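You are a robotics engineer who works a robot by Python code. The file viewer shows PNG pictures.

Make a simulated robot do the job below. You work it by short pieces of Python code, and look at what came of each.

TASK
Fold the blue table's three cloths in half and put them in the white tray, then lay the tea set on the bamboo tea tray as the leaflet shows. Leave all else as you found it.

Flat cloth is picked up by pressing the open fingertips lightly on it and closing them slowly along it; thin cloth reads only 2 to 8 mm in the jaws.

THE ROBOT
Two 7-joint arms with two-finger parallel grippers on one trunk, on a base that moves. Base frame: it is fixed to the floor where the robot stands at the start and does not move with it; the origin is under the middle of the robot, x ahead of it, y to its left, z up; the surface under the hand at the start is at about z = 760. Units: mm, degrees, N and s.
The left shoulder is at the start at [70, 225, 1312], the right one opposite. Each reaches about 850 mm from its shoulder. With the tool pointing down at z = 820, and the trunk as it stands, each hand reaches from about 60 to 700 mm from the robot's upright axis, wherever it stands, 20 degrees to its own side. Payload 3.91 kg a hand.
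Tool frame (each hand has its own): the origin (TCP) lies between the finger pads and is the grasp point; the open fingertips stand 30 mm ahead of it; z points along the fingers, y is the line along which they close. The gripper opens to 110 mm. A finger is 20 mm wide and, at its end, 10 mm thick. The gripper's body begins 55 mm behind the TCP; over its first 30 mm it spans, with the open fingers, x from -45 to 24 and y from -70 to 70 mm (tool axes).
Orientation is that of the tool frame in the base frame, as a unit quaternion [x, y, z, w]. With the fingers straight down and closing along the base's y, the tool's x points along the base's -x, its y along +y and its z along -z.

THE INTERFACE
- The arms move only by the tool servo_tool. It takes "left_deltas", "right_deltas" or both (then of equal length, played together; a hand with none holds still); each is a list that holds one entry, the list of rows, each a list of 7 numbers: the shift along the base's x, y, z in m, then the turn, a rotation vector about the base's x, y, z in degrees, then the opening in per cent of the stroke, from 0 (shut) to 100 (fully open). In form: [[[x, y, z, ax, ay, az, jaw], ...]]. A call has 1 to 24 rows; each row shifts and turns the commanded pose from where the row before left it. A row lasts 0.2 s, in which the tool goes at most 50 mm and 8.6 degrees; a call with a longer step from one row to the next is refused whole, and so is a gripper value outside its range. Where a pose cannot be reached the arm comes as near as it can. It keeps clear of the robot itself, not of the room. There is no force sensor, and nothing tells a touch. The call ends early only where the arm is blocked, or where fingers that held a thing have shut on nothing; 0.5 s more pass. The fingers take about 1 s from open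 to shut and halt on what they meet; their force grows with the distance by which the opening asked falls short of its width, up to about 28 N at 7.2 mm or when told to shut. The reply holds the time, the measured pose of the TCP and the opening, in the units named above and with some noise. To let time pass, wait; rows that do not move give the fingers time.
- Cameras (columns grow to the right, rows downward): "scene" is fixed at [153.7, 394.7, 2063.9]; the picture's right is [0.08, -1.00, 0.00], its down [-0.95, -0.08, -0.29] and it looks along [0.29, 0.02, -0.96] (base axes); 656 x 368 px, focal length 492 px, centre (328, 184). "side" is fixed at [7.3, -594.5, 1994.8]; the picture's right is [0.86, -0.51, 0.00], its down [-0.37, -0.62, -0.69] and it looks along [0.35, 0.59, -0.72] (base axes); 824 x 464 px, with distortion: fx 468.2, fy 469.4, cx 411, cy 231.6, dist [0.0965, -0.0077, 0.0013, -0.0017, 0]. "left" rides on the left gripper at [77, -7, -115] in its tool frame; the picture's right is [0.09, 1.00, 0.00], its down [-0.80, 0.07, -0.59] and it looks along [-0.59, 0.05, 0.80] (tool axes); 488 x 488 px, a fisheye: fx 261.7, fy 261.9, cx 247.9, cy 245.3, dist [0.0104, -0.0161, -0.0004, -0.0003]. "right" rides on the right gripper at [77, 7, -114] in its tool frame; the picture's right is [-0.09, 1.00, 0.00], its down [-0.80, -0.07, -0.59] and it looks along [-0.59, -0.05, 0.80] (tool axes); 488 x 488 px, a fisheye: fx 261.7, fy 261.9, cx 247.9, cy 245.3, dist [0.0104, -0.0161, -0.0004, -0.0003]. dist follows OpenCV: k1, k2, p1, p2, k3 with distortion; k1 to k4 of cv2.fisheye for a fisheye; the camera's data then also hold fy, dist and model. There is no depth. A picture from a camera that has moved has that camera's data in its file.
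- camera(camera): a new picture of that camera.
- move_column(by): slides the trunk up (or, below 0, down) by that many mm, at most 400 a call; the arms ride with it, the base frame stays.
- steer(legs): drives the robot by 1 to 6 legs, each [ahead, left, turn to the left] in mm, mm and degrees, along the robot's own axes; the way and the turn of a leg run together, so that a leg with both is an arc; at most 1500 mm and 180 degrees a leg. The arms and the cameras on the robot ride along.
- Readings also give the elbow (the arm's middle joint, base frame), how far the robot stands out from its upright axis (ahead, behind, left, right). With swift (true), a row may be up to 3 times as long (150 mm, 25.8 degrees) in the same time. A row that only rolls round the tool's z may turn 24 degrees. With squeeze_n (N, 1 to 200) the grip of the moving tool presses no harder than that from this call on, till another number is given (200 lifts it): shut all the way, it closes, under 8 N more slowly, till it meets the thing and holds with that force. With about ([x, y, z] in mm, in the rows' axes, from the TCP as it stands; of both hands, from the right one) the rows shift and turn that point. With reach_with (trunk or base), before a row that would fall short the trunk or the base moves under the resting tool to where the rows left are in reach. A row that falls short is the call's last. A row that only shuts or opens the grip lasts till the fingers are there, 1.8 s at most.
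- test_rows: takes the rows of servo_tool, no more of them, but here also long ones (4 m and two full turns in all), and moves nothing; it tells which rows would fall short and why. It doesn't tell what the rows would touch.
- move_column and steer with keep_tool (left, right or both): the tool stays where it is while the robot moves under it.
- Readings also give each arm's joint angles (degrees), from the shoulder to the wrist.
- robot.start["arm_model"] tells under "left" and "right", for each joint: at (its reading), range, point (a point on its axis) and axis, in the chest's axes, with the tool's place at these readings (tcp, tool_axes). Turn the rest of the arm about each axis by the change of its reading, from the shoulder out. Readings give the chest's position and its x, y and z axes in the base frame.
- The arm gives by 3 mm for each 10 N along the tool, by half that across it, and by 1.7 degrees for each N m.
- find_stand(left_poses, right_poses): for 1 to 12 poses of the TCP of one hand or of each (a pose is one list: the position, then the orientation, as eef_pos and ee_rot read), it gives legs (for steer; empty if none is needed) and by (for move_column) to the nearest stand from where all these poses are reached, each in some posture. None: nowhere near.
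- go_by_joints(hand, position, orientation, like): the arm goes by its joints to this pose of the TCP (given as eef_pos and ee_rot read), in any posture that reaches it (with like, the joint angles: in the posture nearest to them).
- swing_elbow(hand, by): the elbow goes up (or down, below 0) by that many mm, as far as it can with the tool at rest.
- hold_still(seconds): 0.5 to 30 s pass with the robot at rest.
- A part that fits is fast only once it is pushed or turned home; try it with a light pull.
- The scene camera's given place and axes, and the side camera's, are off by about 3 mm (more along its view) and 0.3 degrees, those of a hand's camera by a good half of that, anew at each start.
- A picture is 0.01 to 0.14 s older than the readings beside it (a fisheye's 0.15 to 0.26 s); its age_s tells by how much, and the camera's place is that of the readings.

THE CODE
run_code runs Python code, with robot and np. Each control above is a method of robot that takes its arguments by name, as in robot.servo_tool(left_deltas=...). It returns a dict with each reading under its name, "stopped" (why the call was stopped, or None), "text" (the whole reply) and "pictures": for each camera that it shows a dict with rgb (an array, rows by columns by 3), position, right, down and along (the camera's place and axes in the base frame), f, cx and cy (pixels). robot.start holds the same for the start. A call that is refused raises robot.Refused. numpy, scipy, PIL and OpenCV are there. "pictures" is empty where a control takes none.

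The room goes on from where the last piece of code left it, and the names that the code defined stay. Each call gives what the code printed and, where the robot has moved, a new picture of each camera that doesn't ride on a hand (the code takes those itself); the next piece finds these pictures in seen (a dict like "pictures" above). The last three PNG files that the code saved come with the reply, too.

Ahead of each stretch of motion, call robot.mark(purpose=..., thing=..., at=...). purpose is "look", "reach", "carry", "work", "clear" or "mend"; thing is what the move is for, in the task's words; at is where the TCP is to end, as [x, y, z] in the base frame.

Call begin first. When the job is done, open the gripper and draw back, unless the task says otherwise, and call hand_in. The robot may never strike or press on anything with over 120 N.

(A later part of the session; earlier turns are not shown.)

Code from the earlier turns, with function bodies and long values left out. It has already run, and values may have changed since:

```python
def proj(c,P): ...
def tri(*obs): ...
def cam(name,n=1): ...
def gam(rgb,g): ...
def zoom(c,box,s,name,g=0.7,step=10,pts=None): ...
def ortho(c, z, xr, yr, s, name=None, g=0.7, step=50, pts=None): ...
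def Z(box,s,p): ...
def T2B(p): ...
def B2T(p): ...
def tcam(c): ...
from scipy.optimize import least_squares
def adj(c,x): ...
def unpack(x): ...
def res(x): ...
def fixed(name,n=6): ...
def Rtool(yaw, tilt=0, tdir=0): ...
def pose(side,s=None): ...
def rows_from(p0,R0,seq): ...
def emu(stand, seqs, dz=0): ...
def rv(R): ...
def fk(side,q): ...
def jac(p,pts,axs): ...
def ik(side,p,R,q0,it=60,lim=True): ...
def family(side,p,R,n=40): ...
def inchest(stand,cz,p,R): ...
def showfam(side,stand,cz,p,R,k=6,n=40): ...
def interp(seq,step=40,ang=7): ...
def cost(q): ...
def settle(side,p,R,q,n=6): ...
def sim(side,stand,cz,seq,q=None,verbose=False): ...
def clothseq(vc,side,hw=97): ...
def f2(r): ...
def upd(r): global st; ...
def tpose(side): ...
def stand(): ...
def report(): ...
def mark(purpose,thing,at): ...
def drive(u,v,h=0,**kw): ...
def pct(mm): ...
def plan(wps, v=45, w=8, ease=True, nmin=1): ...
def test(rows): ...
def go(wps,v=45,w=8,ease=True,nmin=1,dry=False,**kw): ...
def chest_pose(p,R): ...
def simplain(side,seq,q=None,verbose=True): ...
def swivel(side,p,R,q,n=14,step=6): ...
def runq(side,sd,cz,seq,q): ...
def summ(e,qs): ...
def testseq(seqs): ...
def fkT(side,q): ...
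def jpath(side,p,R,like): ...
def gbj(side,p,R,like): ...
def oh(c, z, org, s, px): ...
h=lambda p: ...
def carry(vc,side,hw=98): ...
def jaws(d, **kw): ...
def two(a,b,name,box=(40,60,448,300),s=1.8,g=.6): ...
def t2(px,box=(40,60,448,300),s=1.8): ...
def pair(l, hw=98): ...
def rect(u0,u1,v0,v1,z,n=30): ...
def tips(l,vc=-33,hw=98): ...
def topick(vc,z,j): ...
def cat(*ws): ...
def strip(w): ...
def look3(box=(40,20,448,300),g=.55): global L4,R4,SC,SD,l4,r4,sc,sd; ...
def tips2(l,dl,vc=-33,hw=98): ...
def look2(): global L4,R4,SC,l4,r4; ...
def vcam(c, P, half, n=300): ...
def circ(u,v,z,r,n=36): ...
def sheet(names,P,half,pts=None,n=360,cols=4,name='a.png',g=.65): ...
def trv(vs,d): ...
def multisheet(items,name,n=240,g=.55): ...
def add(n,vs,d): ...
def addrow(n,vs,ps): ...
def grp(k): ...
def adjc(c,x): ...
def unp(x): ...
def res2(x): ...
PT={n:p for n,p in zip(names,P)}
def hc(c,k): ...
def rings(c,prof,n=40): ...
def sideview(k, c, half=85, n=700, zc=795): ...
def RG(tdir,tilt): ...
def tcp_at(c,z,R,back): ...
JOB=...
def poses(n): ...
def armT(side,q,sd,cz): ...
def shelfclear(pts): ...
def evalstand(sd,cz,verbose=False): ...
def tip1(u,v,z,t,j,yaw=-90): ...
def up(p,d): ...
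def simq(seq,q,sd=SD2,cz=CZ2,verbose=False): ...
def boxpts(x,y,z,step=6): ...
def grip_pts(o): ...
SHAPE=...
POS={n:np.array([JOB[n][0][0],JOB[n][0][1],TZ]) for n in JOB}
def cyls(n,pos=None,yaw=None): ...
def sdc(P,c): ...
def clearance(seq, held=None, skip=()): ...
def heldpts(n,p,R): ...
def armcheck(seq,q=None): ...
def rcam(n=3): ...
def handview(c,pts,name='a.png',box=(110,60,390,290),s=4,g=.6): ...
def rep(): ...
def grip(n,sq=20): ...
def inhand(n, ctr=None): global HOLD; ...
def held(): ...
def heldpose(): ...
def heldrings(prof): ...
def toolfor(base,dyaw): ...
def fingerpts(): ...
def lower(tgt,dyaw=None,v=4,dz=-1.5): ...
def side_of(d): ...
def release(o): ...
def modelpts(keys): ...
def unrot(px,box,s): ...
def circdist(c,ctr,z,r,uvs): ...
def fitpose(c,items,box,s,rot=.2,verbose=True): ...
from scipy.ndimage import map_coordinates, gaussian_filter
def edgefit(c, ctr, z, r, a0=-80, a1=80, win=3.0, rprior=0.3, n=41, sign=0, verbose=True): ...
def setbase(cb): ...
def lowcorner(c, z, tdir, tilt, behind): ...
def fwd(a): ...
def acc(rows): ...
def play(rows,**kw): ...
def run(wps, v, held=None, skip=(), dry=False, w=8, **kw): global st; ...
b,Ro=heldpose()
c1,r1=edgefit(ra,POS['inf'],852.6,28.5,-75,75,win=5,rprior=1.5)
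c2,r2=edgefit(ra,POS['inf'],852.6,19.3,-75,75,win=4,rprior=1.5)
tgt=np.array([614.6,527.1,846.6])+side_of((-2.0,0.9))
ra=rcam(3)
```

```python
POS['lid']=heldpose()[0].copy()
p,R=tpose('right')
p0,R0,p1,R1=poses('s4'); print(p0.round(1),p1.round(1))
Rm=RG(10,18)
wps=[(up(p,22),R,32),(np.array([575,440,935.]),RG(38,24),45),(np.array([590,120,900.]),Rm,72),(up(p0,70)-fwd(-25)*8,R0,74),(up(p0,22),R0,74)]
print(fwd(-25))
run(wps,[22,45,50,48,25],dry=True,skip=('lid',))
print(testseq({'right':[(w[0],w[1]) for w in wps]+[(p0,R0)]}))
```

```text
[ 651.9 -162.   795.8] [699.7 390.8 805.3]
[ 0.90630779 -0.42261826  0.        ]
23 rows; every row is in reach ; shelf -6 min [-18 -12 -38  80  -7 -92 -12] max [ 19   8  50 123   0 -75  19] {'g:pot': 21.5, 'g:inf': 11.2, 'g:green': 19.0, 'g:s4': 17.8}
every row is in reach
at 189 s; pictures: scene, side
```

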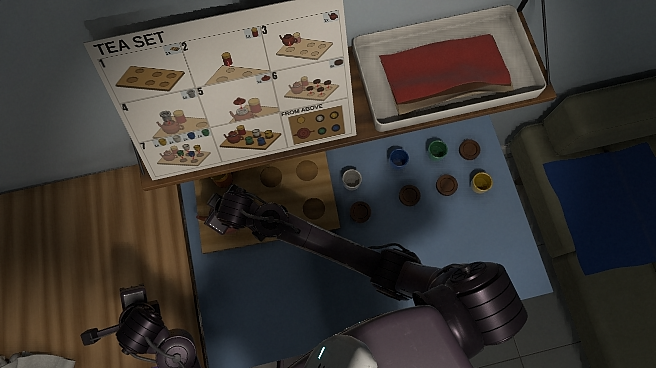

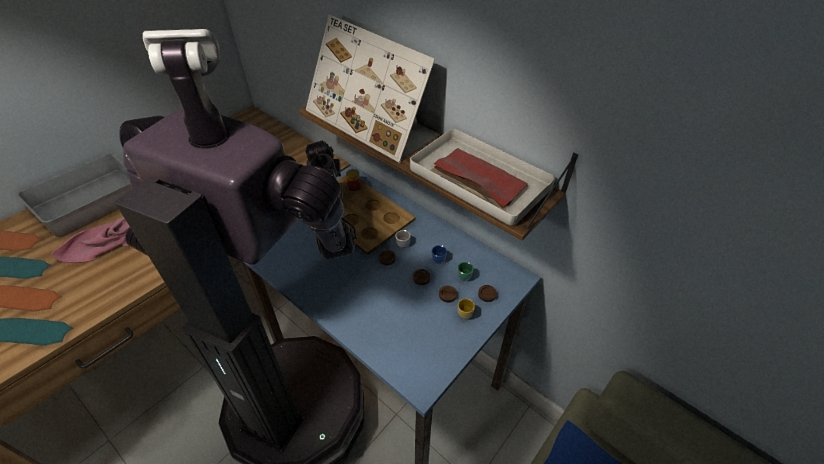

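```python
def tab(c,z,a,tilts=(10,14,18,22),hs=(0,20,45,70),q0=None):
    for t in tilts:
        R=RG(a,t); out=[]
        for h in hs:
            p=up(tcp_at(c,z,R,0),h); q,e=ik('right',*chest_pose(p,R),np.array(q0,float))
            out.append('%d: sh %.0f q6 %.0f q7 %.0f q2 %.0f'%(h,shelfclear(fkT('right',q)[2]),q[5],q[6],q[1]))
        print(' tilt',t,' | '.join(out))
qA=[-10,5,45,110,-3,-88,-10]; qB=[18,-6,-30,85,-6,-80,15]
print('s4');tab(PT['s4'],766.3,-25,q0=qA)
print('s3');tab(PT['s3'],766.3,-20,q0=qA)
print('BL');tab(PT['BL'],775.6,35,q0=qB)
print('BR');tab(PT['BR'],775.6,25,q0=qB)
```

```text
s4
 tilt 10 0: sh 70 q6 -78 q7 -9 q2 8 | 20: sh 50 q6 -81 q7 -9 q2 8 | 45: sh 25 q6 -85 q7 -9 q2 8 | 70: sh 0 q6 -89 q7 -9 q2 8
 tilt 14 0: sh 74 q6 -74 q7 -9 q2 6 | 20: sh 54 q6 -78 q7 -9 q2 5 | 45: sh 29 q6 -81 q7 -10 q2 5 | 70: sh 5 q6 -85 q7 -10 q2 5
 tilt 18 0: sh 80 q6 -70 q7 -9 q2 3 | 20: sh 60 q6 -73 q7 -10 q2 3 | 45: sh 36 q6 -77 q7 -10 q2 3 | 70: sh 13 q6 -81 q7 -11 q2 3
 tilt 22 0: sh 88 q6 -66 q7 -10 q2 1 | 20: sh 69 q6 -69 q7 -10 q2 0 | 45: sh 46 q6 -73 q7 -11 q2 -0 | 70: sh 23 q6 -77 q7 -11 q2 -0
s3
 tilt 10 0: sh 96 q6 -79 q7 -8 q2 -9 | 20: sh 80 q6 -83 q7 -9 q2 -9 | 45: sh 62 q6 -87 q7 -9 q2 -9 | 70: sh 47 q6 -91 q7 -9 q2 -9
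 tilt 14 0: sh 107 q6 -75 q7 -9 q2 -12 | 20: sh 92 q6 -78 q7 -9 q2 -12 | 45: sh 75 q6 -82 q7 -10 q2 -12 | 70: sh 60 q6 -86 q7 -10 q2 -12
 tilt 18 0: sh 119 q6 -70 q7 -9 q2 -15 | 20: sh 105 q6 -73 q7 -10 q2 -15 | 45: sh 88 q6 -77 q7 -11 q2 -15 | 70: sh 74 q6 -81 q7 -11 q2 -15
 tilt 22 0: sh 132 q6 -64 q7 -10 q2 -17 | 20: sh 118 q6 -68 q7 -10 q2 -18 | 45: sh 102 q6 -71 q7 -11 q2 -19 | 70: sh 89 q6 -75 q7 -12 q2 -19
BL
 tilt 10 0: sh 54 q6 -75 q7 8 q2 -6 | 20: sh 38 q6 -78 q7 8 q2 -6 | 45: sh 16 q6 -82 q7 8 q2 -6 | 70: sh -9 q6 -86 q7 8 q2 -7
 tilt 14 0: sh 59 q6 -72 q7 9 q2 -4 | 20: sh 44 q6 -75 q7 9 q2 -4 | 45: sh 19 q6 -79 q7 9 q2 -5 | 70: sh -6 q6 -83 q7 8 q2 -5
 tilt 18 0: sh 66 q6 -68 q7 10 q2 -3 | 20: sh 48 q6 -71 q7 9 q2 -3 | 45: sh 23 q6 -75 q7 9 q2 -3 | 70: sh -2 q6 -79 q7 9 q2 -4
 tilt 22 0: sh 73 q6 -64 q7 10 q2 -1 | 20: sh 53 q6 -67 q7 10 q2 -1 | 45: sh 28 q6 -71 q7 10 q2 -2 | 70: sh 3 q6 -75 q7 9 q2 -3
BR
 tilt 10 0: sh 61 q6 -79 q7 9 q2 -0 | 20: sh 41 q6 -82 q7 9 q2 -1 | 45: sh 16 q6 -86 q7 8 q2 -1 | 70: sh -9 q6 -90 q7 8 q2 -2
 tilt 14 0: sh 64 q6 -75 q7 10 q2 1 | 20: sh 44 q6 -78 q7 9 q2 0 | 45: sh 19 q6 -82 q7 9 q2 -0 | 70: sh -6 q6 -86 q7 8 q2 -1
 tilt 18 0: sh 68 q6 -71 q7 10 q2 2 | 20: sh 48 q6 -74 q7 10 q2 2 | 45: sh 23 q6 -78 q7 9 q2 1 | 70: sh -2 q6 -82 q7 9 q2 -0
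 tilt 22 0: sh 73 q6 -66 q7 12 q2 4 | 20: sh 53 q6 -70 q7 11 q2 3 | 45: sh 28 q6 -74 q7 10 q2 2 | 70: sh 3 q6 -78 q7 9 q2 1
at 189 s; pictures: none, as the robot has not moved
```

```python
def tipw(u,v,z,a,t,j): 
    R=RG(a,t); return (tcp_at((u,v),z,R,0),R,j)
p,R=tpose('right')
c=PT['s4']
wps=[(up(p,22),R,32),(np.array([572,435,922.]),RG(38,24),45),tipw(595,100,842,8,20,72),tipw(625,-115,826,-19,18,74),tipw(c[0]-2,c[1]+2,806,-25,13,74),(up(p0,20),R0,74)]
run(wps,[22,45,50,48,35,22],dry=True,skip=('lid',))
```

```text
19 rows; every row is in reach ; shelf 21 min [-21 -14 -38  80 -16 -85  -7] max [ 19   9  52 121  -4 -75  19] {'g:pot': 21.5, 'g:inf': 11.2, 'g:green': 11.1, 'g:s4': 16.2}
at 189 s; pictures: scene, side
```

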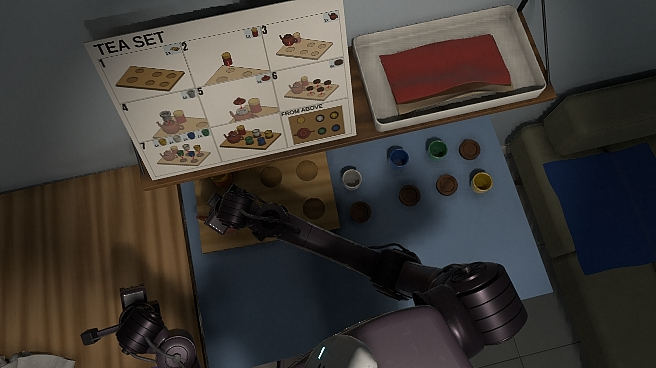

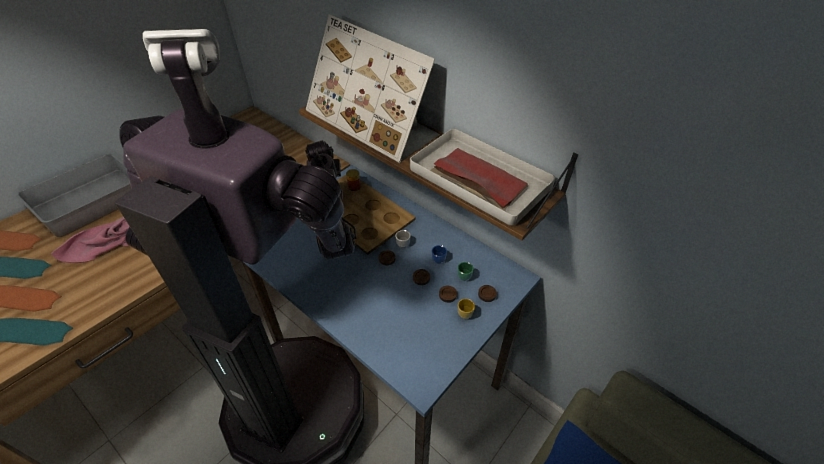

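```python
wps=[(up(p,22),R,32),(np.array([572,435,922.]),RG(38,24),45),tipw(600,100,844,6,18,72),tipw(622,-118,829,-19,17,74),tipw(c[0]-2,c[1]+1,806,-25,13,74),(up(p0,18),R0,74)]
mark('clear','teapot lid',up(p,22)); release(32)
mark('reach','saucer',p0)
run(wps,[22,45,50,48,35,22],skip=('lid',)); rep()
ra=rcam(3)
handview(ra,np.vstack([rings(PT['s4'],[(28,772),(28,760),(19.5,772)])]),'a.png',box=(150,90,350,260),s=5.5)
handview(ra,None,'b.png',box=(150,90,350,260),s=5.5)
```

```text
20 rows; every row is in reach ; shelf 20 min [-19 -12 -38  79 -12 -85  -9] max [ 19   8  53 120  -4 -74  19] {'g:pot': 19.8, 'g:inf': 9.5, 'g:green': 14.1, 'g:s4': 14.7}
R [ 651.8 -161.6  813.6] z [ 0.155 -0.08  -0.985] y [ 0.424  0.906 -0.007] open 73.6 q [6.0, 10.8, 50.4, 78.8, -21.5, -80.3, 11.4] t 195.1
at 195 s; pictures: scene, side, a.png, b.png
```

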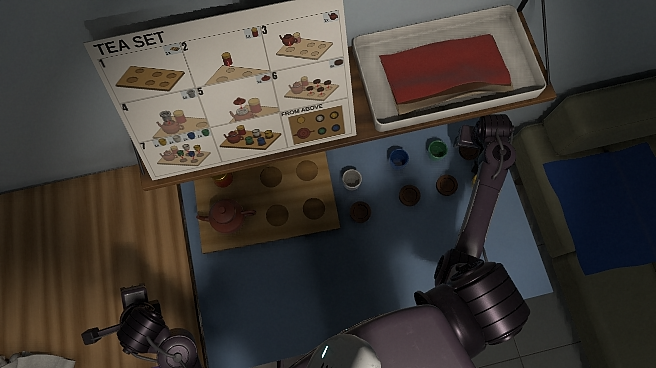

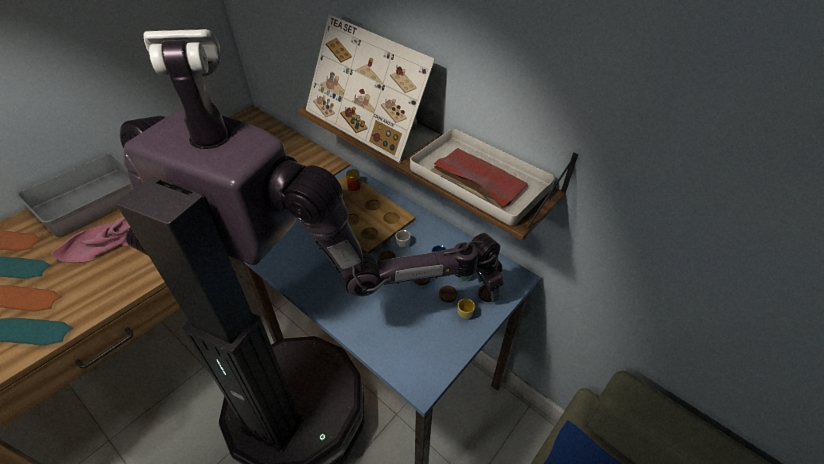

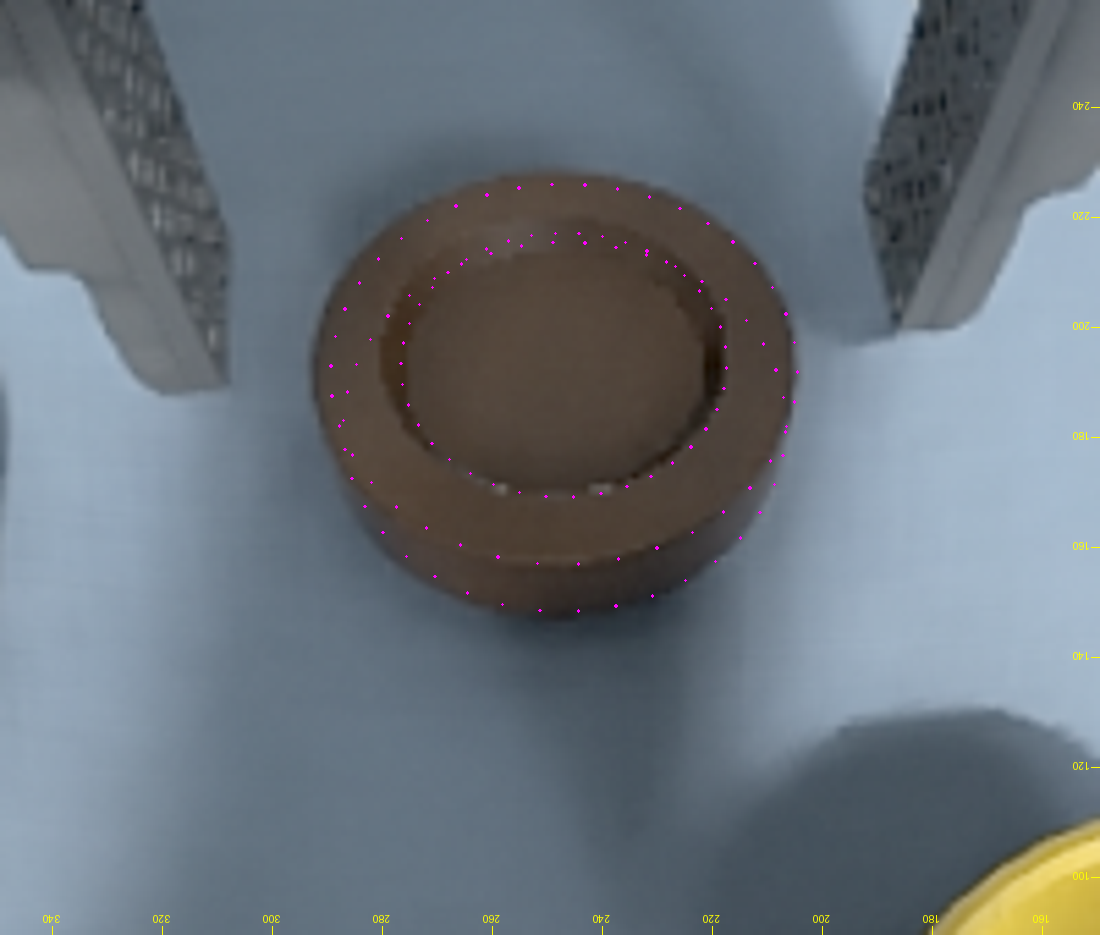

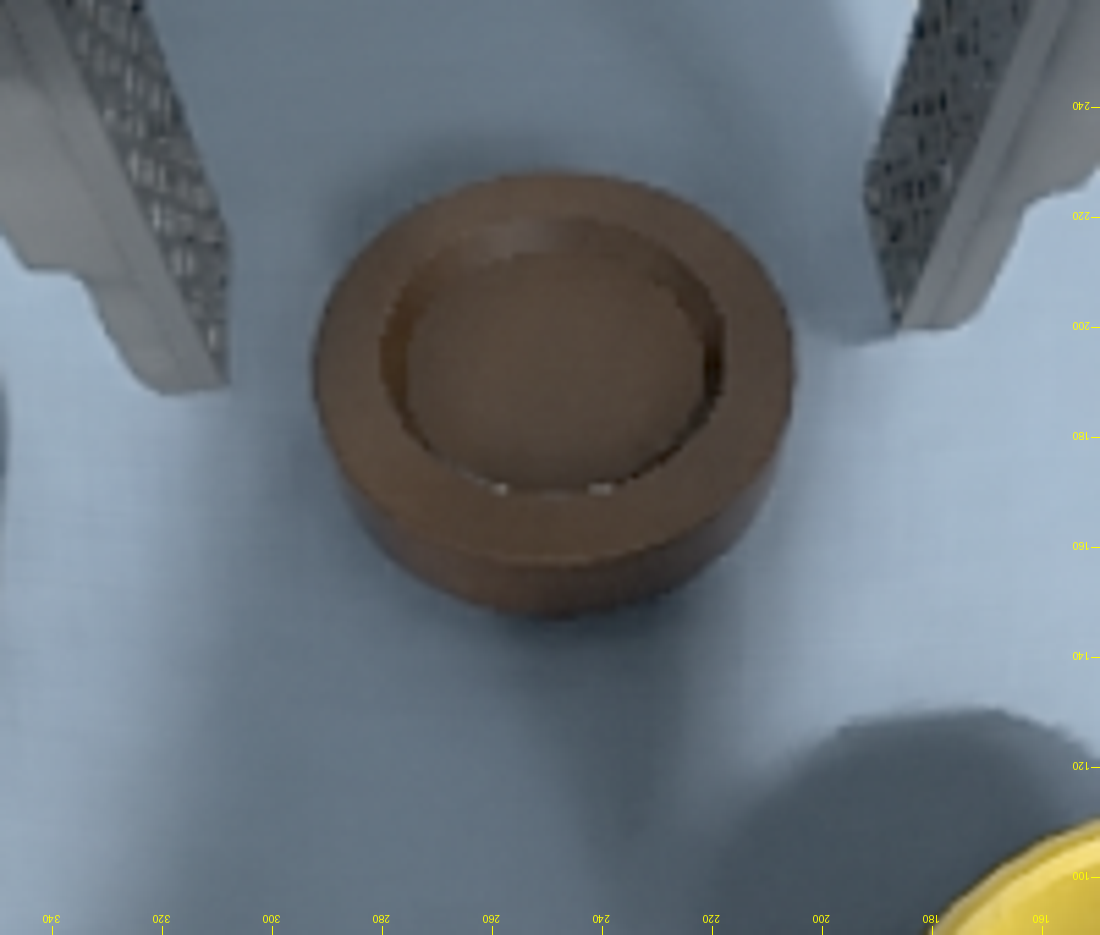

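```python
def multifit(c,ctr,arcs,win=2.5,free=('r',),n=25,verbose=True):
    # arcs: (r,z,a0,a1,sign); one centre for all; optional common change of radius ('r') and of height ('z')
    img=np.stack([gaussian_filter(np.log(c['rgb'][...,k].astype(float)+12),.6) for k in range(3)],-1)
    ctr=np.array(ctr[:2],float); d=c['position'][:2]-ctr; A0=np.arctan2(d[1],d[0]); rs=np.arange(-win,win+.01,.1); obs=[]
    for k,(r,z,a0,a1,sg) in enumerate(arcs):
        for a in A0+np.radians(np.linspace(a0,a1,n)):
            nv=np.array([np.cos(a),np.sin(a)]); P=np.c_[ctr+(r+rs)[:,None]*nv,np.full(len(rs),z)]; uv=proj(c,P)
            pr=np.stack([map_coordinates(img[...,j],[uv[:,1],uv[:,0]],order=3,prefilter=False) for j in range(3)],1); g=np.gradient(pr,axis=0)
            m=np.linalg.norm(g,axis=1) if sg==0 else sg*g.sum(1); i=m.argmax()
            if 0<i<len(rs)-1: obs.append((k,P[i],m[i]))
    K=np.array([o[0] for o in obs]); P=np.array([o[1] for o in obs]); W=np.array([o[2] for o in obs])
    for k in set(K): W[K==k]=np.clip(W[K==k]/np.median(W[K==k]),0,1)
    Rr=np.array([arcs[k][0] for k in K]); C=c['position']
    def f(x):
        Q=C+(P-C)*((P[:,2]+x[3]-C[2])/(P[:,2]-C[2]))[:,None]
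        return np.linalg.norm(Q[:,:2]-ctr-x[:2],axis=1)-Rr-x[2]
    so=least_squares(lambda x:np.r_[W*f(x)/.3,x[2]*(.3 if 'r' in free else 300),x[3]*(.1 if 'z' in free else 300)],np.zeros(4),loss='soft_l1' if False else 'huber',f_scale=1.)
    x=so.x; e=f(x)
    if verbose: print('fit (ahead,right) %.1f %.1f dr %.1f dz %.1f; per arc'%(x[:2]@side_of((1,0))[:2],x[:2]@side_of((0,1))[:2],x[2],x[3]),[(round(float(np.median(e[K==k])),2),round(float(np.median(np.abs(e[K==k]))),2),int((K==k).sum())) for k in sorted(set(K))])
    return ctr+x[:2],x[2],x[3]
def saucerfit(c,ctr,zb,free=('r',),h=12.,r=28.6,**kw): return multifit(c,ctr,[(r,zb+h,100,260,0),(r,zb,-65,65,0),(r,zb+h,-50,50,0)],free=free,**kw)
cs,dr,dz=saucerfit(ra,PT['s4'][:2]+side_of((.5,-1))[:2],760)
cs2,dr,dz=saucerfit(ra,cs,760,h=13)
edgefit(ra,cs,772,20.5,0,360,win=1.5,rprior=3)
handview(ra,np.vstack([rings(cs,[(28.6,772),(28.6,760),(20.7,772),(18.5,768)])]),'a.png',box=(190,130,310,240),s=8)
print(cs)
```

```text
fit (ahead,right) 0.5 -0.2 dr 0.7 dz 0.0; per arc [(0.0, 0.08, 25), (0.23, 0.26, 25), (-0.37, 0.49, 21)]
fit (ahead,right) -0.6 -0.0 dr 0.4 dz 0.0; per arc [(0.01, 0.08, 25), (0.03, 0.18, 25), (-0.13, 0.38, 25)]
fit (ahead,right) 0.9 0.1  r 20.7  rms 0.20  used 37
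[ 657.93700731 -163.60211238]
at 195 s; pictures: a.png
```

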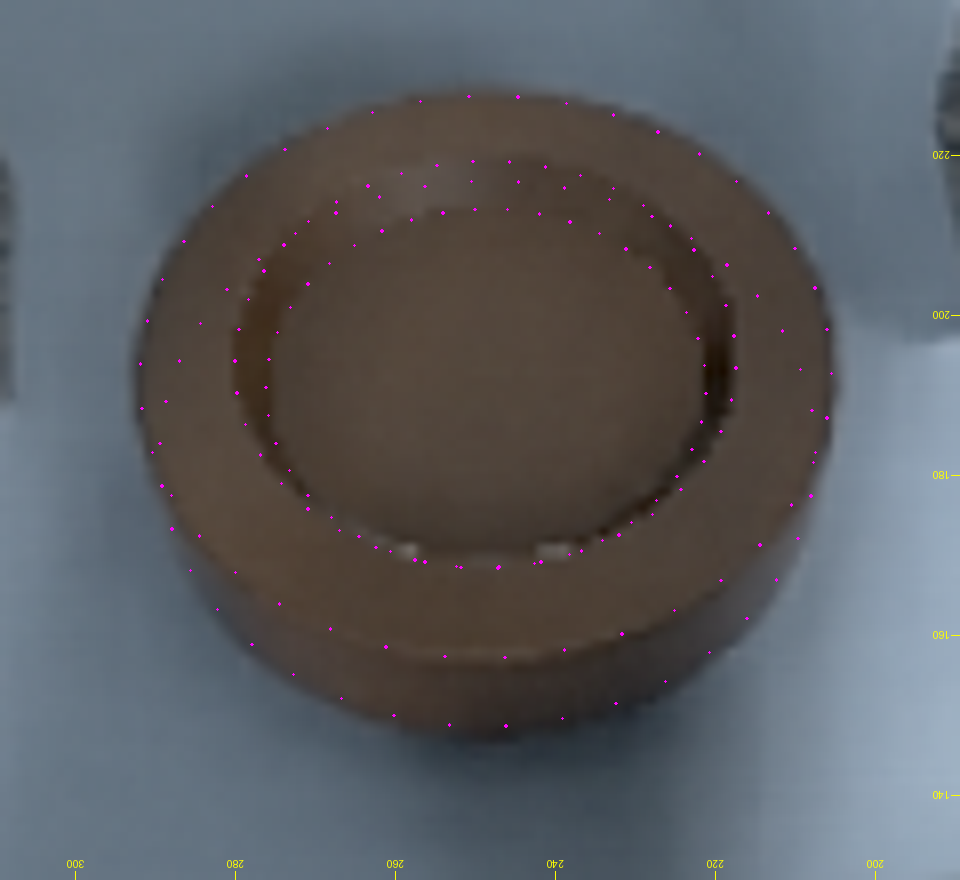

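```python
for s in ('s1','s2','s3','s4'): SHAPE[s]=[(29,0,13)]
POS['s4']=np.r_[cs2,760]
p0=tcp_at(cs2,766.6,R0,0); JOB['s4']=(JOB['s4'][0],766.6)+JOB['s4'][2:]
mark('reach','saucer',p0)
run([(p0,R0,70)],9); rep()
ra=rcam(2)
cs3,dr,dz=saucerfit(ra,cs2,760,h=13,r=29)
grip('s4',20)
rb=rcam(3)
inhand('s4',np.r_[cs3,760])
cs4,dr,dz=multifit(rb,heldpose()[0],[(29,773,125,235,0),(29,760,-55,55,0)],win=2)
handview(rb,np.vstack([heldrings([(29,13),(29,0),(20.7,13)]),fingerpts()]),'a.png',box=(170,110,330,250),s=6.5)
```

```text
3 rows; every row is in reach ; shelf 52 min [  6  11  49  76 -21 -80  11] max [  6  11  50  79 -21 -77  12] {'g:table': 4.9, 'g:s4': 6.0, 'g:green': 17.1}
R [ 652.1 -160.2  796. ] z [ 0.152 -0.081 -0.985] y [ 0.424  0.906 -0.009] open 70.6 q [5.5, 11.5, 49.1, 75.9, -20.4, -77.4, 11.6] t 196.2
fit (ahead,right) 0.4 2.1 dr 0.2 dz 0.0; per arc [(0.04, 0.14, 25), (-0.02, 0.12, 25), (-0.1, 0.25, 22)]
R [ 652.6 -160.2  796. ] z [ 0.149 -0.078 -0.986] y [ 0.422  0.907 -0.008] open 57.0 q [5.7, 11.7, 48.9, 75.6, -20.4, -77.6, 11.6] t 197.8
in hand [ 0.1  0.1 36.5]
fit (ahead,right) -0.4 -0.5 dr 0.1 dz 0.0; per arc [(-0.04, 0.13, 25), (0.01, 0.07, 25)]
at 198 s; pictures: scene, side, a.png
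```

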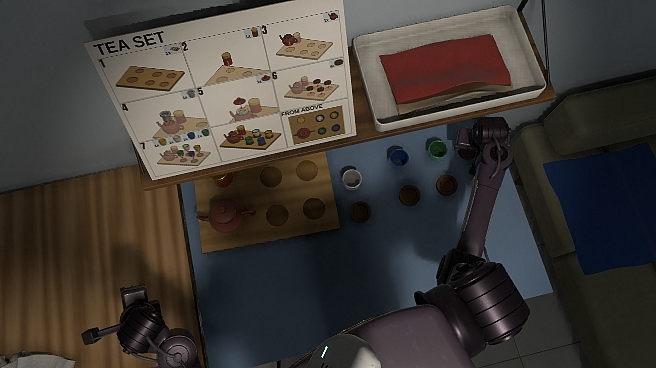

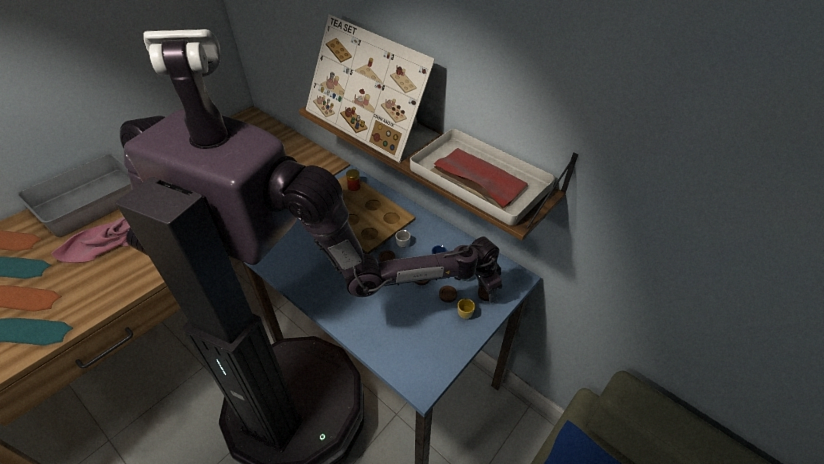

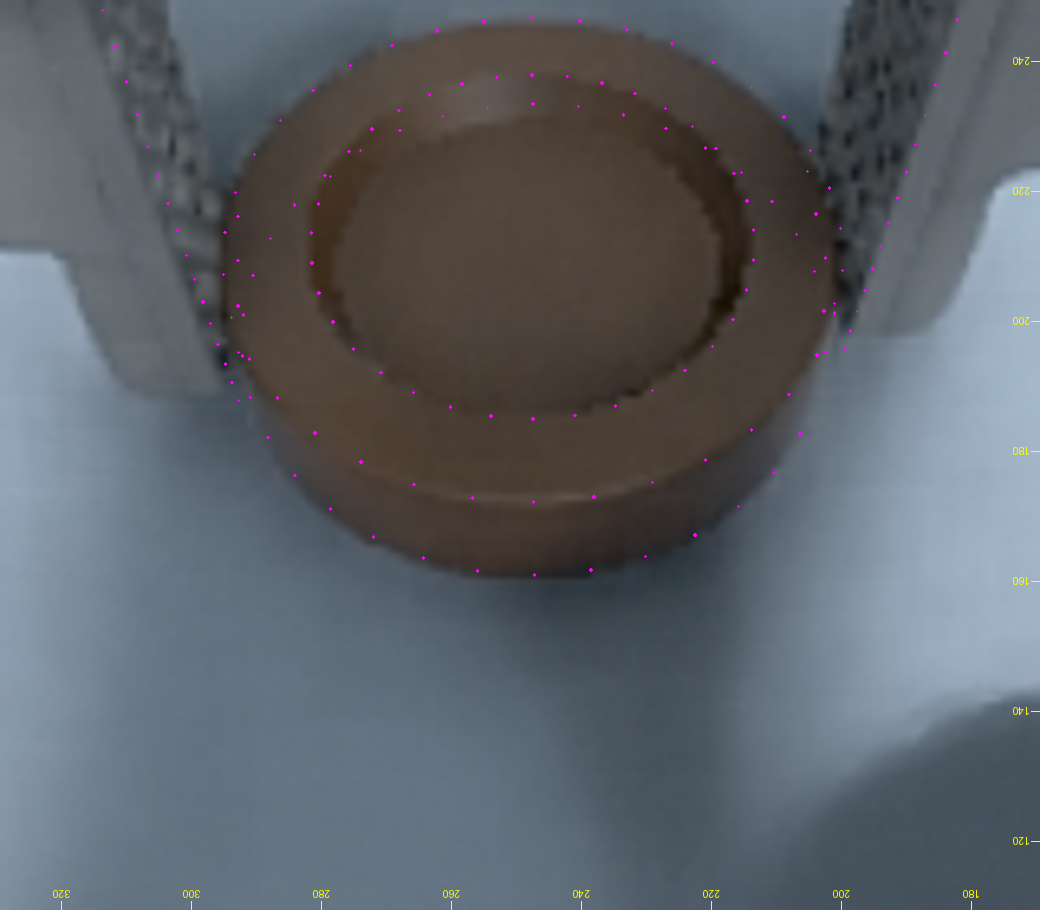

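```python
setbase(cs4)
RZs=769.3
def heldw(u,v,z,a,t):
    R=RG(a,t); return (np.array([u,v,z])-R@HOLD['base'],R,0)
p,R=tpose('right'); b=heldpose()[0]
tgt=np.r_[PT['BL'][:2],RZs]+side_of((0,0))
wps=[(up(p,30),R,0),heldw(628,-122,822,-19,15),heldw(605,-20,827,-6,16),heldw(618,180,827,15,16),heldw(680,340,806,31,12),heldw(tgt[0],tgt[1],781,35,10)]
if run(wps,[25,38,48,48,45,22],held=held(),dry=True) is False: pass
```

```text
18 rows; every row is in reach ; shelf 18 min [-14 -11 -18  61 -32 -84   7] max [ 26  12  54 114 -20 -76  22] {'g:table': 4.4, 'g:green': 18.2, 'h:table': 0.0, 'h:green': 18.5, 'g:white': 21.2, 'h:white': 16.1, 'g:tray': 12.7, 'h:tray': 7.7}
at 198 s; pictures: scene, side
```

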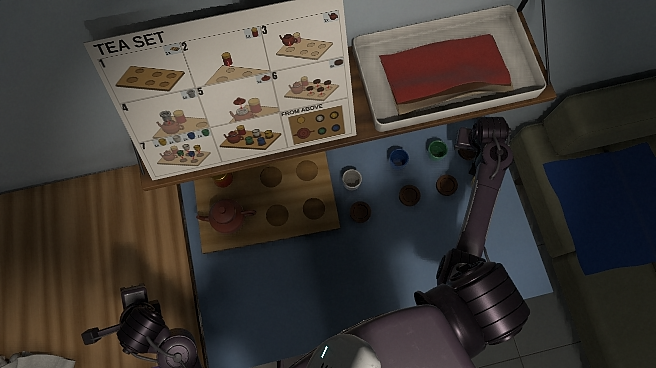

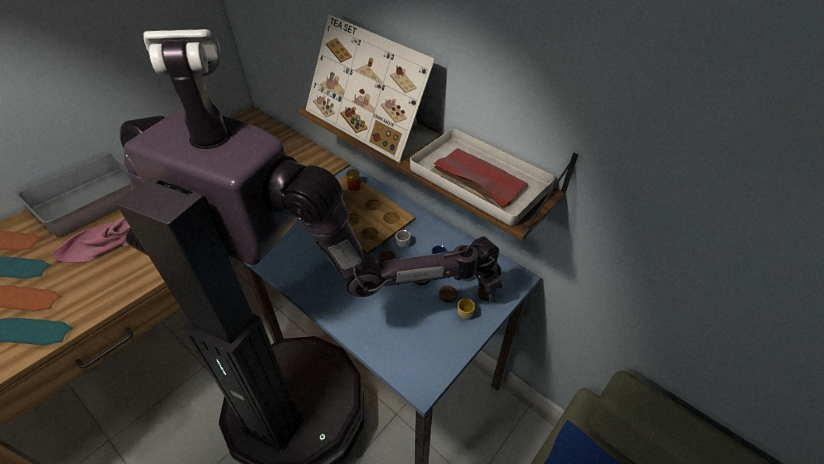

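```python
mark('carry','saucer',heldw(tgt[0],tgt[1],RZs,35,10)[0])
run(wps,[25,38,48,48,45,22],held=held()); rep()
ra=rcam(3); b=heldpose()[0]; print(b)
cb,dr,dz=multifit(ra,b,[(29,b[2]+13,125,235,0),(29,b[2],-55,55,0)],win=2)
handview(ra,np.vstack([heldrings([(29,13),(29,0)]),rings(tgt,[(30,773)])]),'a.png',box=(170,110,330,250),s=6.5)
handview(ra,None,'b.png',box=(130,70,370,260),s=4.5)
```

```text
18 rows; every row is in reach ; shelf 18 min [-14 -11 -18  61 -32 -84   7] max [ 26  12  54 114 -20 -76  22] {'g:table': 4.4, 'g:green': 18.2, 'h:table': 0.0, 'h:green': 18.5, 'g:white': 21.2, 'h:white': 16.1, 'g:tray': 12.7, 'h:tray': 7.7}
R [699.4 390.7 816.5] z [ 0.143  0.096 -0.985] y [-0.574  0.819 -0.003] open 57.0 q [25.2, -3.6, -17.6, 62.3, -19.0, -76.6, 17.6] t 202.5
[703.86772822 394.40088781 780.52437524]
fit (ahead,right) -0.0 0.0 dr 0.3 dz 0.0; per arc [(0.03, 0.16, 25), (-0.08, 0.18, 25)]
at 203 s; pictures: scene, side, a.png, b.png
```

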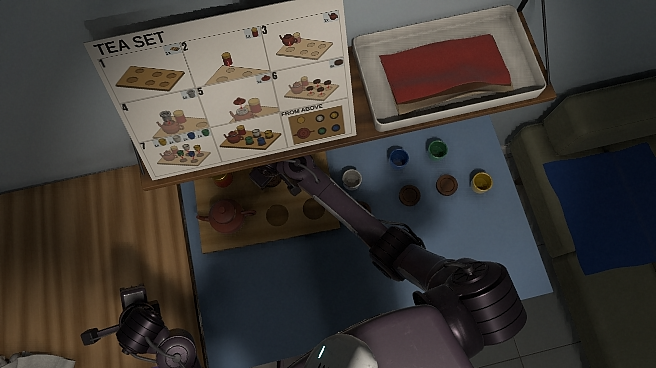

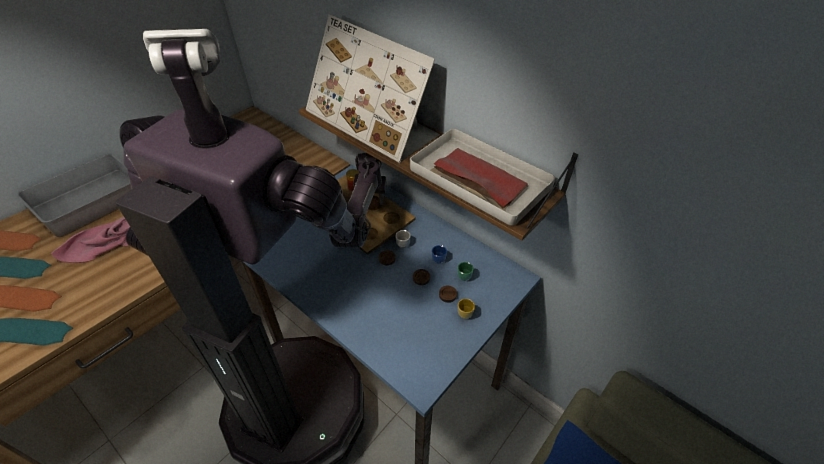

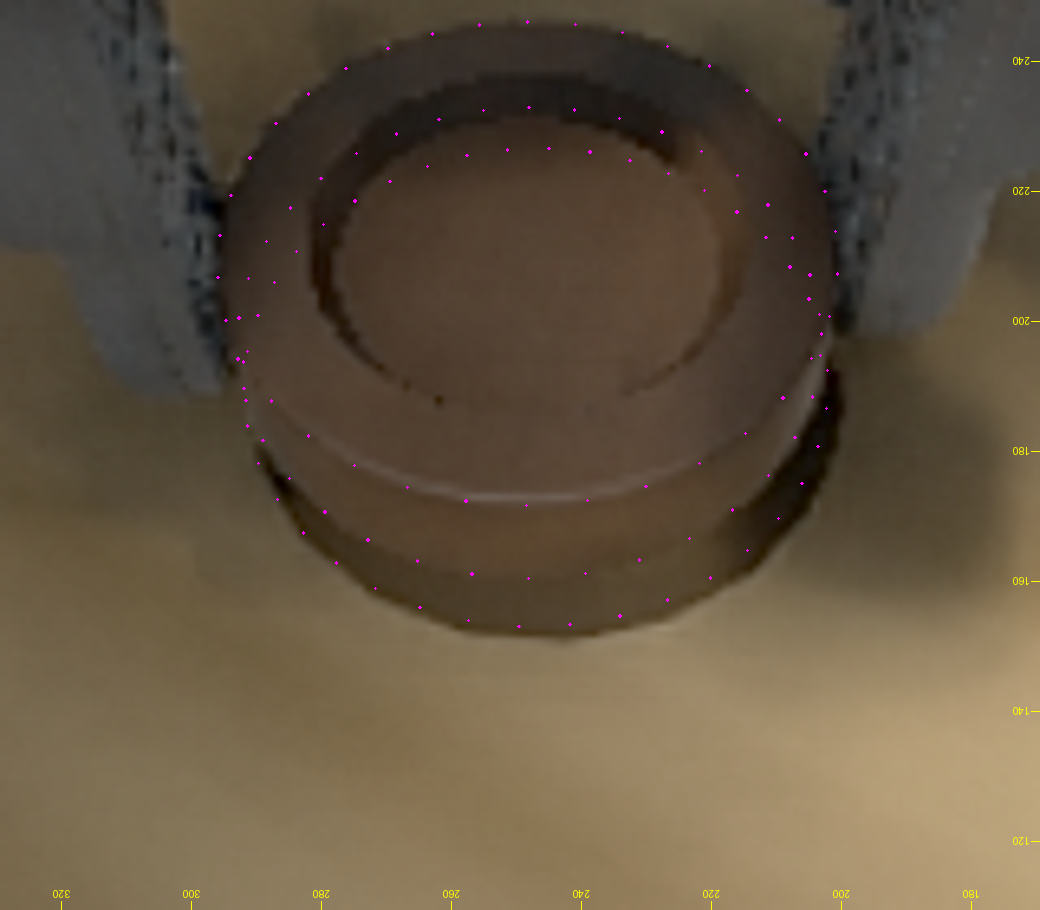

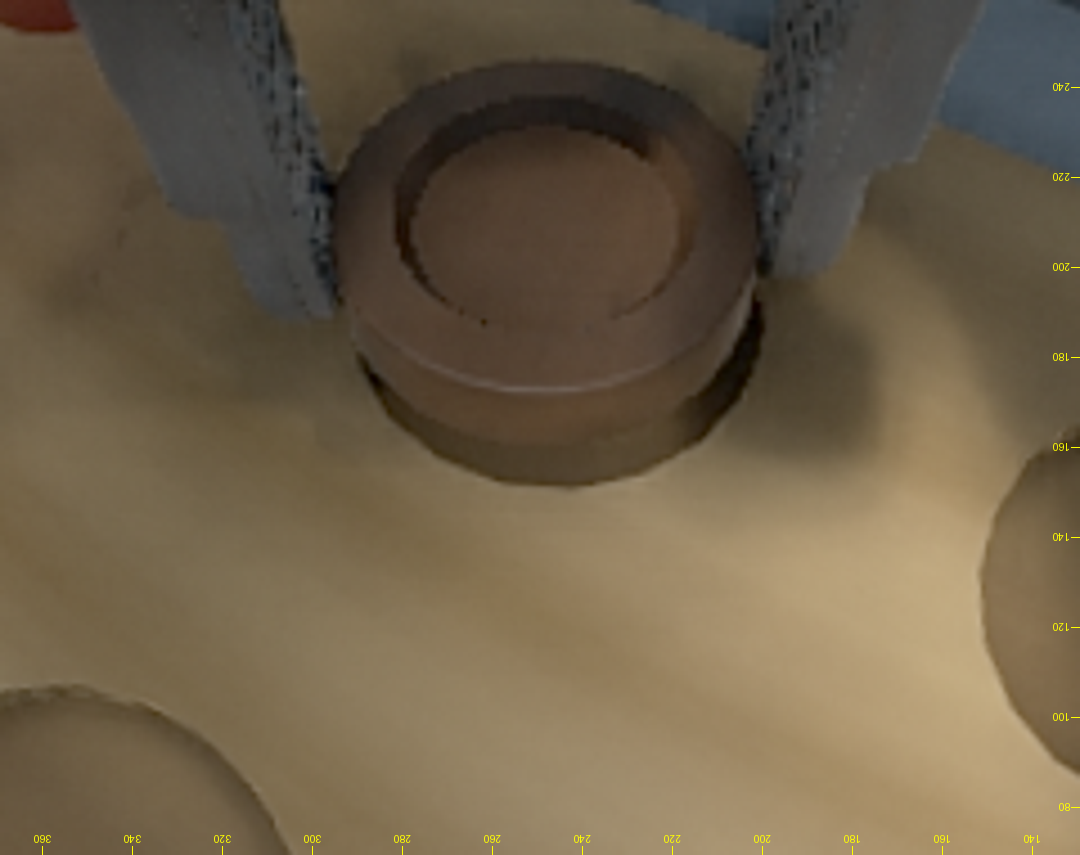

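```python
for k in ('FL','FR','BR'):
    print(k,end=' '); multifit(ra,PT[k],[(31,773,0,350,0)],win=4,n=48)
for z in (772,773,774):
    print(z,end=' '); ct,dr,dz=multifit(ra,tgt+side_of((0,1)),[(31,z,-72,72,1)],win=2.5,n=45)
handview(ra,np.vstack([rings(PT[k],[(31,773)]) for k in ('FL','FR','BR','BL')]),'a.png',box=(60,0,440,260),s=3)
```

```text
FL fit (ahead,right) -1.1 1.0 dr -0.6 dz 0.0; per arc [(-0.03, 0.12, 48)]
FR fit (ahead,right) -42.6 -11.0 dr 40.1 dz 0.0; per arc [(0.98, 1.01, 12)]
BR fit (ahead,right) -0.9 0.9 dr -0.7 dz 0.0; per arc [(0.02, 0.09, 47)]
772 fit (ahead,right) -0.4 0.1 dr -0.4 dz 0.0; per arc [(-0.01, 0.07, 45)]
773 fit (ahead,right) -1.1 0.0 dr -0.7 dz 0.0; per arc [(-0.02, 0.09, 45)]
774 fit (ahead,right) -1.8 -0.1 dr -0.9 dz 0.0; per arc [(-0.0, 0.1, 45)]
at 203 s; pictures: a.png
```

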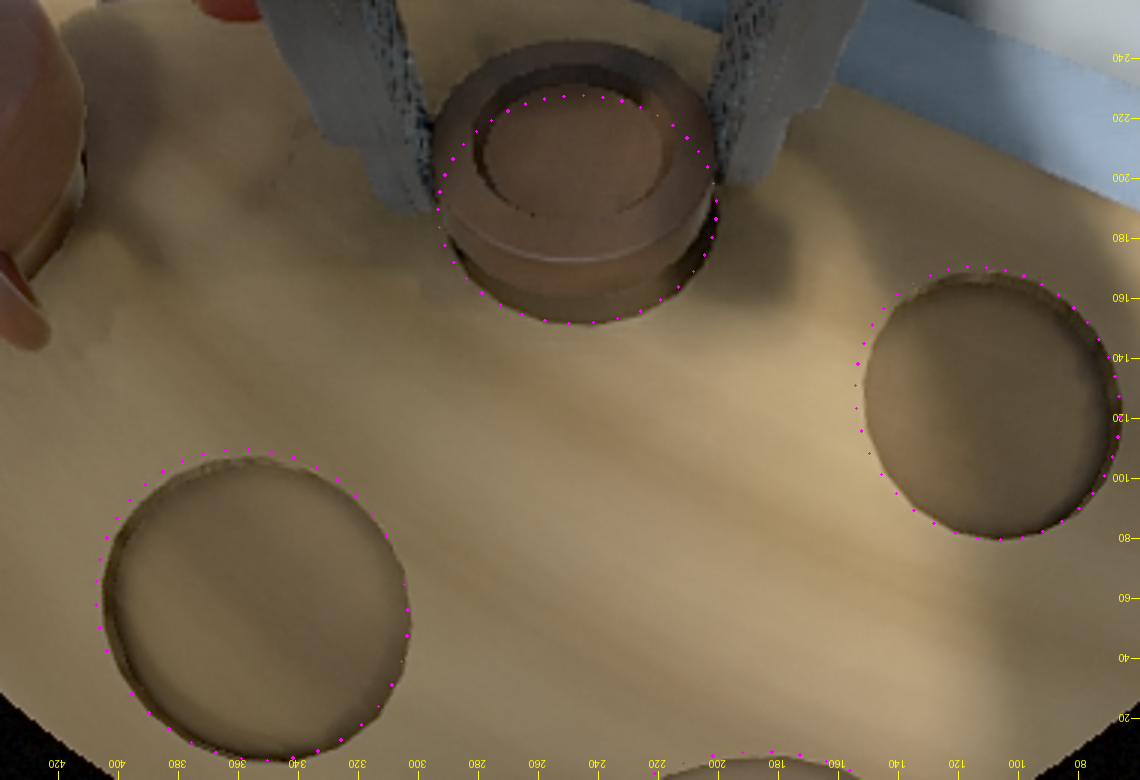

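```python
tgt=np.r_[PT['BL'][:2],RZs]+side_of((-0.8,0.3))
lower(tgt,dz=-1.2)
ra=rcam(3); b=heldpose()[0]
cb,dr,dz=multifit(ra,b,[(29,b[2]+13,125,235,0),(29,b[2]+13,-40,40,0)],win=2)
for k in ('FL','BR'):
    print(k,end=' '); multifit(ra,PT[k],[(30.3,773,0,350,0)],win=3,n=48)
handview(ra,np.vstack([heldrings([(29,13)]),rings(tgt,[(30.3,773)])]),'a.png',box=(170,110,330,250),s=6.5)
```

```text
R [698.5 390.  805.9] z [ 0.139  0.091 -0.986] y [-0.574  0.819 -0.005] open 57.0 q [26.2, -2.8, -19.0, 59.7, -21.7, -74.7, 21.1] t 203.9
base [702.9 393.6 769.9] aim [703.5 393.1 769.3] dz -1.2 up [ 0.003 -0.001  1.   ]
fit (ahead,right) 0.2 0.1 dr 0.2 dz 0.0; per arc [(0.04, 0.16, 25), (0.02, 0.07, 25)]
FL fit (ahead,right) -1.0 -0.1 dr 0.2 dz 0.0; per arc [(-0.0, 0.12, 48)]
BR fit (ahead,right) -0.6 0.3 dr 0.1 dz 0.0; per arc [(-0.01, 0.1, 48)]
at 204 s; pictures: scene, side, a.png
```

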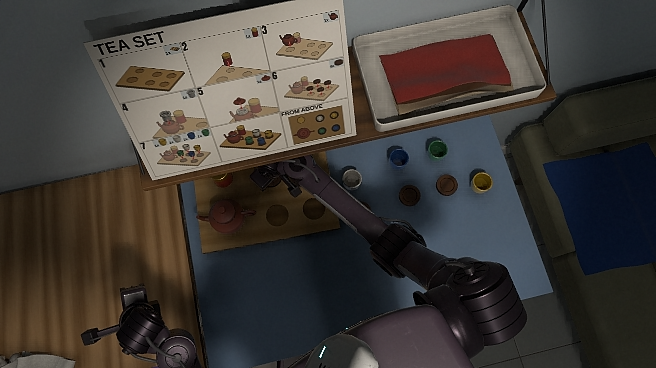

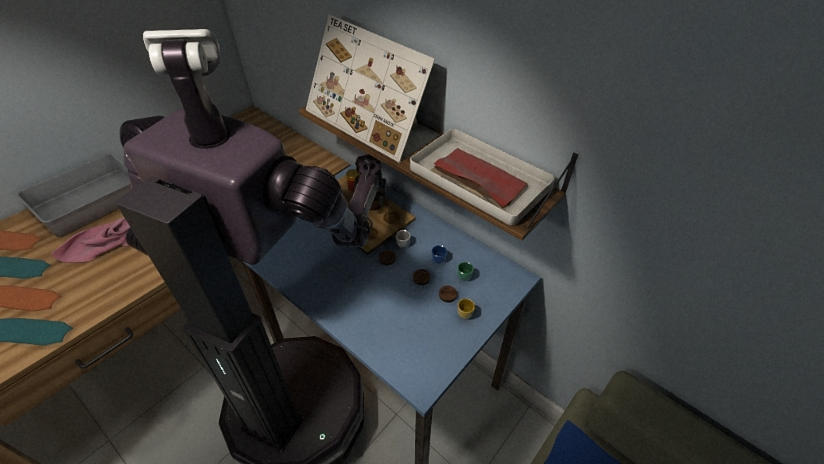

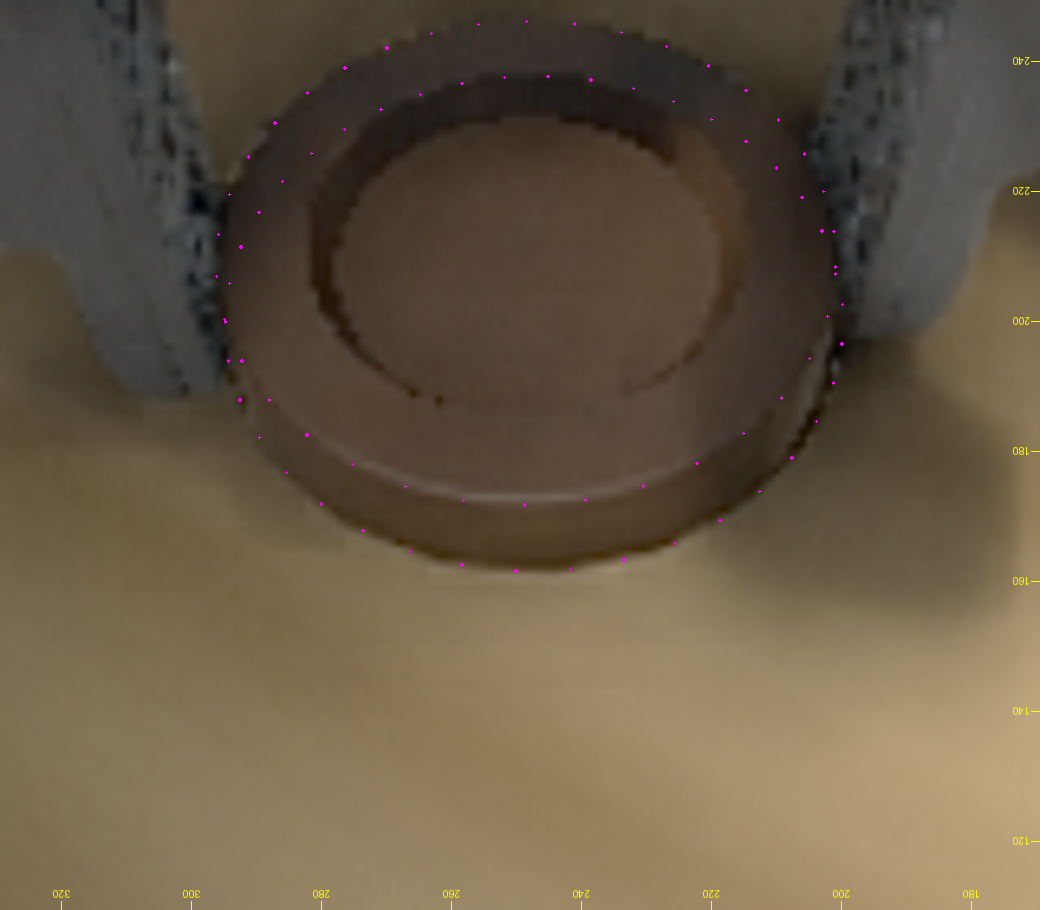

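```python
POS['s4']=np.r_[PT['BL'][:2],769.6]
p,R=tpose('right'); c=PT['s3']
for a in (-20,-30,-40):
    R0=RG(a,10); p0=tcp_at(c,766.6,R0,0)
    wps=[(up(p,18),R,68),tipw(665,320,815,29,13,70),tipw(612,180,829,13,14,70),tipw(578,-30,820,a*.7,12,70),tipw(c[0],c[1]+2,797,a,10,70),(p0,R0,68)]
    print(a,end=' '); run(wps,[18,45,48,48,30,14],dry=True,skip=('s4',))
```

```text
-20 17 rows; every row is in reach ; shelf 21 min [-15 -10 -19  59 -30 -85  14] max [ 27   2  49 114 -21 -74  25] {'g:table': 4.9, 'g:tray': 1.6, 'g:white': 15.9, 'g:s3': 5.0, 'g:yellow': 11.1}
-30 17 rows; every row is in reach ; shelf 21 min [-15  -8 -19  59 -28 -85  20] max [ 27   2  45 114 -20 -74  25] {'g:table': 4.9, 'g:tray': 1.6, 'g:white': 16.0, 'g:s3': 5.0, 'g:yellow': 12.8}
-40 17 rows; every row is in reach ; shelf 21 min [-16  -7 -19  59 -28 -86  21] max [ 27   2  41 115 -15 -74  32] {'g:table': 4.9, 'g:tray': 1.6, 'g:white': 16.6, 'g:s3': 5.0, 'g:yellow': 17.6}
at 204 s; pictures: scene, side
```

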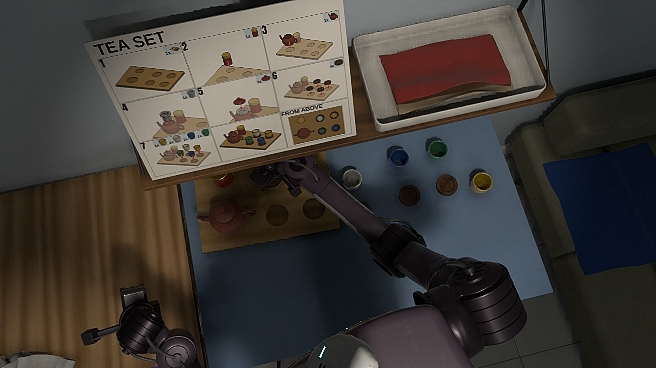

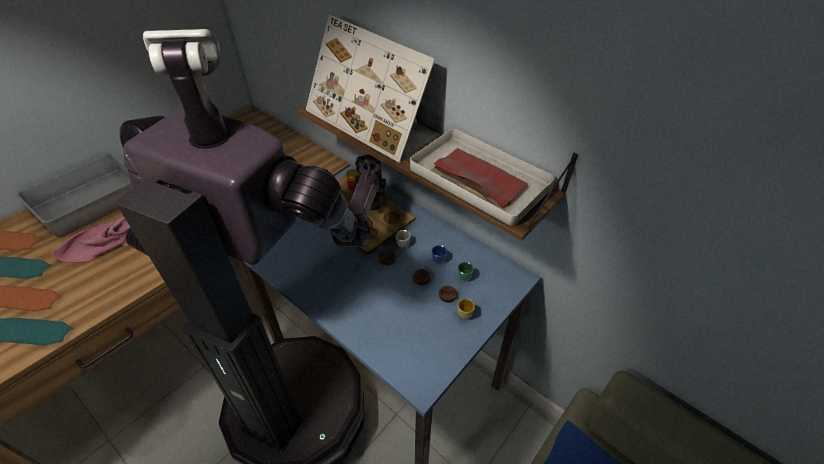

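```python
a=-30; R0=RG(a,10); p0=tcp_at(c,766.6,R0,0); JOB['s3']=(JOB['s3'][0],766.6)+JOB['s3'][2:]
wps=[(up(p,18),R,68),tipw(665,320,815,29,13,70),tipw(612,180,829,13,14,70),tipw(578,-30,820,a*.7,12,70),tipw(c[0],c[1]+2,797,a,10,70),(p0,R0,69)]
mark('clear','saucer',up(p,18)); release(68)
mark('reach','saucer',p0)
run(wps,[18,45,48,48,30,14],skip=('s4',)); rep()
ra=rcam(2)
cs3,dr,dz=saucerfit(ra,c,760,h=13,r=29,win=3.5)
handview(ra,rings(cs3,[(29,773),(29,760)]),'a.png',box=(130,70,370,260),s=4.5)
```

```text
17 rows; every row is in reach ; shelf 21 min [-15  -8 -19  59 -28 -85  20] max [ 27   2  45 114 -20 -74  25] {'g:table': 4.9, 'g:tray': 1.4, 'g:white': 16.0, 'g:s3': 5.5, 'g:yellow': 12.5}
R [567.  -68.7 796.5] z [ 0.145 -0.086 -0.986] y [ 0.502  0.865 -0.002] open 68.1 q [-10.4, -4.8, 43.4, 100.6, -17.3, -79.5, 20.2] t 209.0
fit (ahead,right) 1.4 0.4 dr 0.3 dz 0.0; per arc [(0.02, 0.16, 25), (-0.06, 0.09, 25), (0.04, 0.14, 22)]
at 209 s; pictures: scene, side, a.png
```

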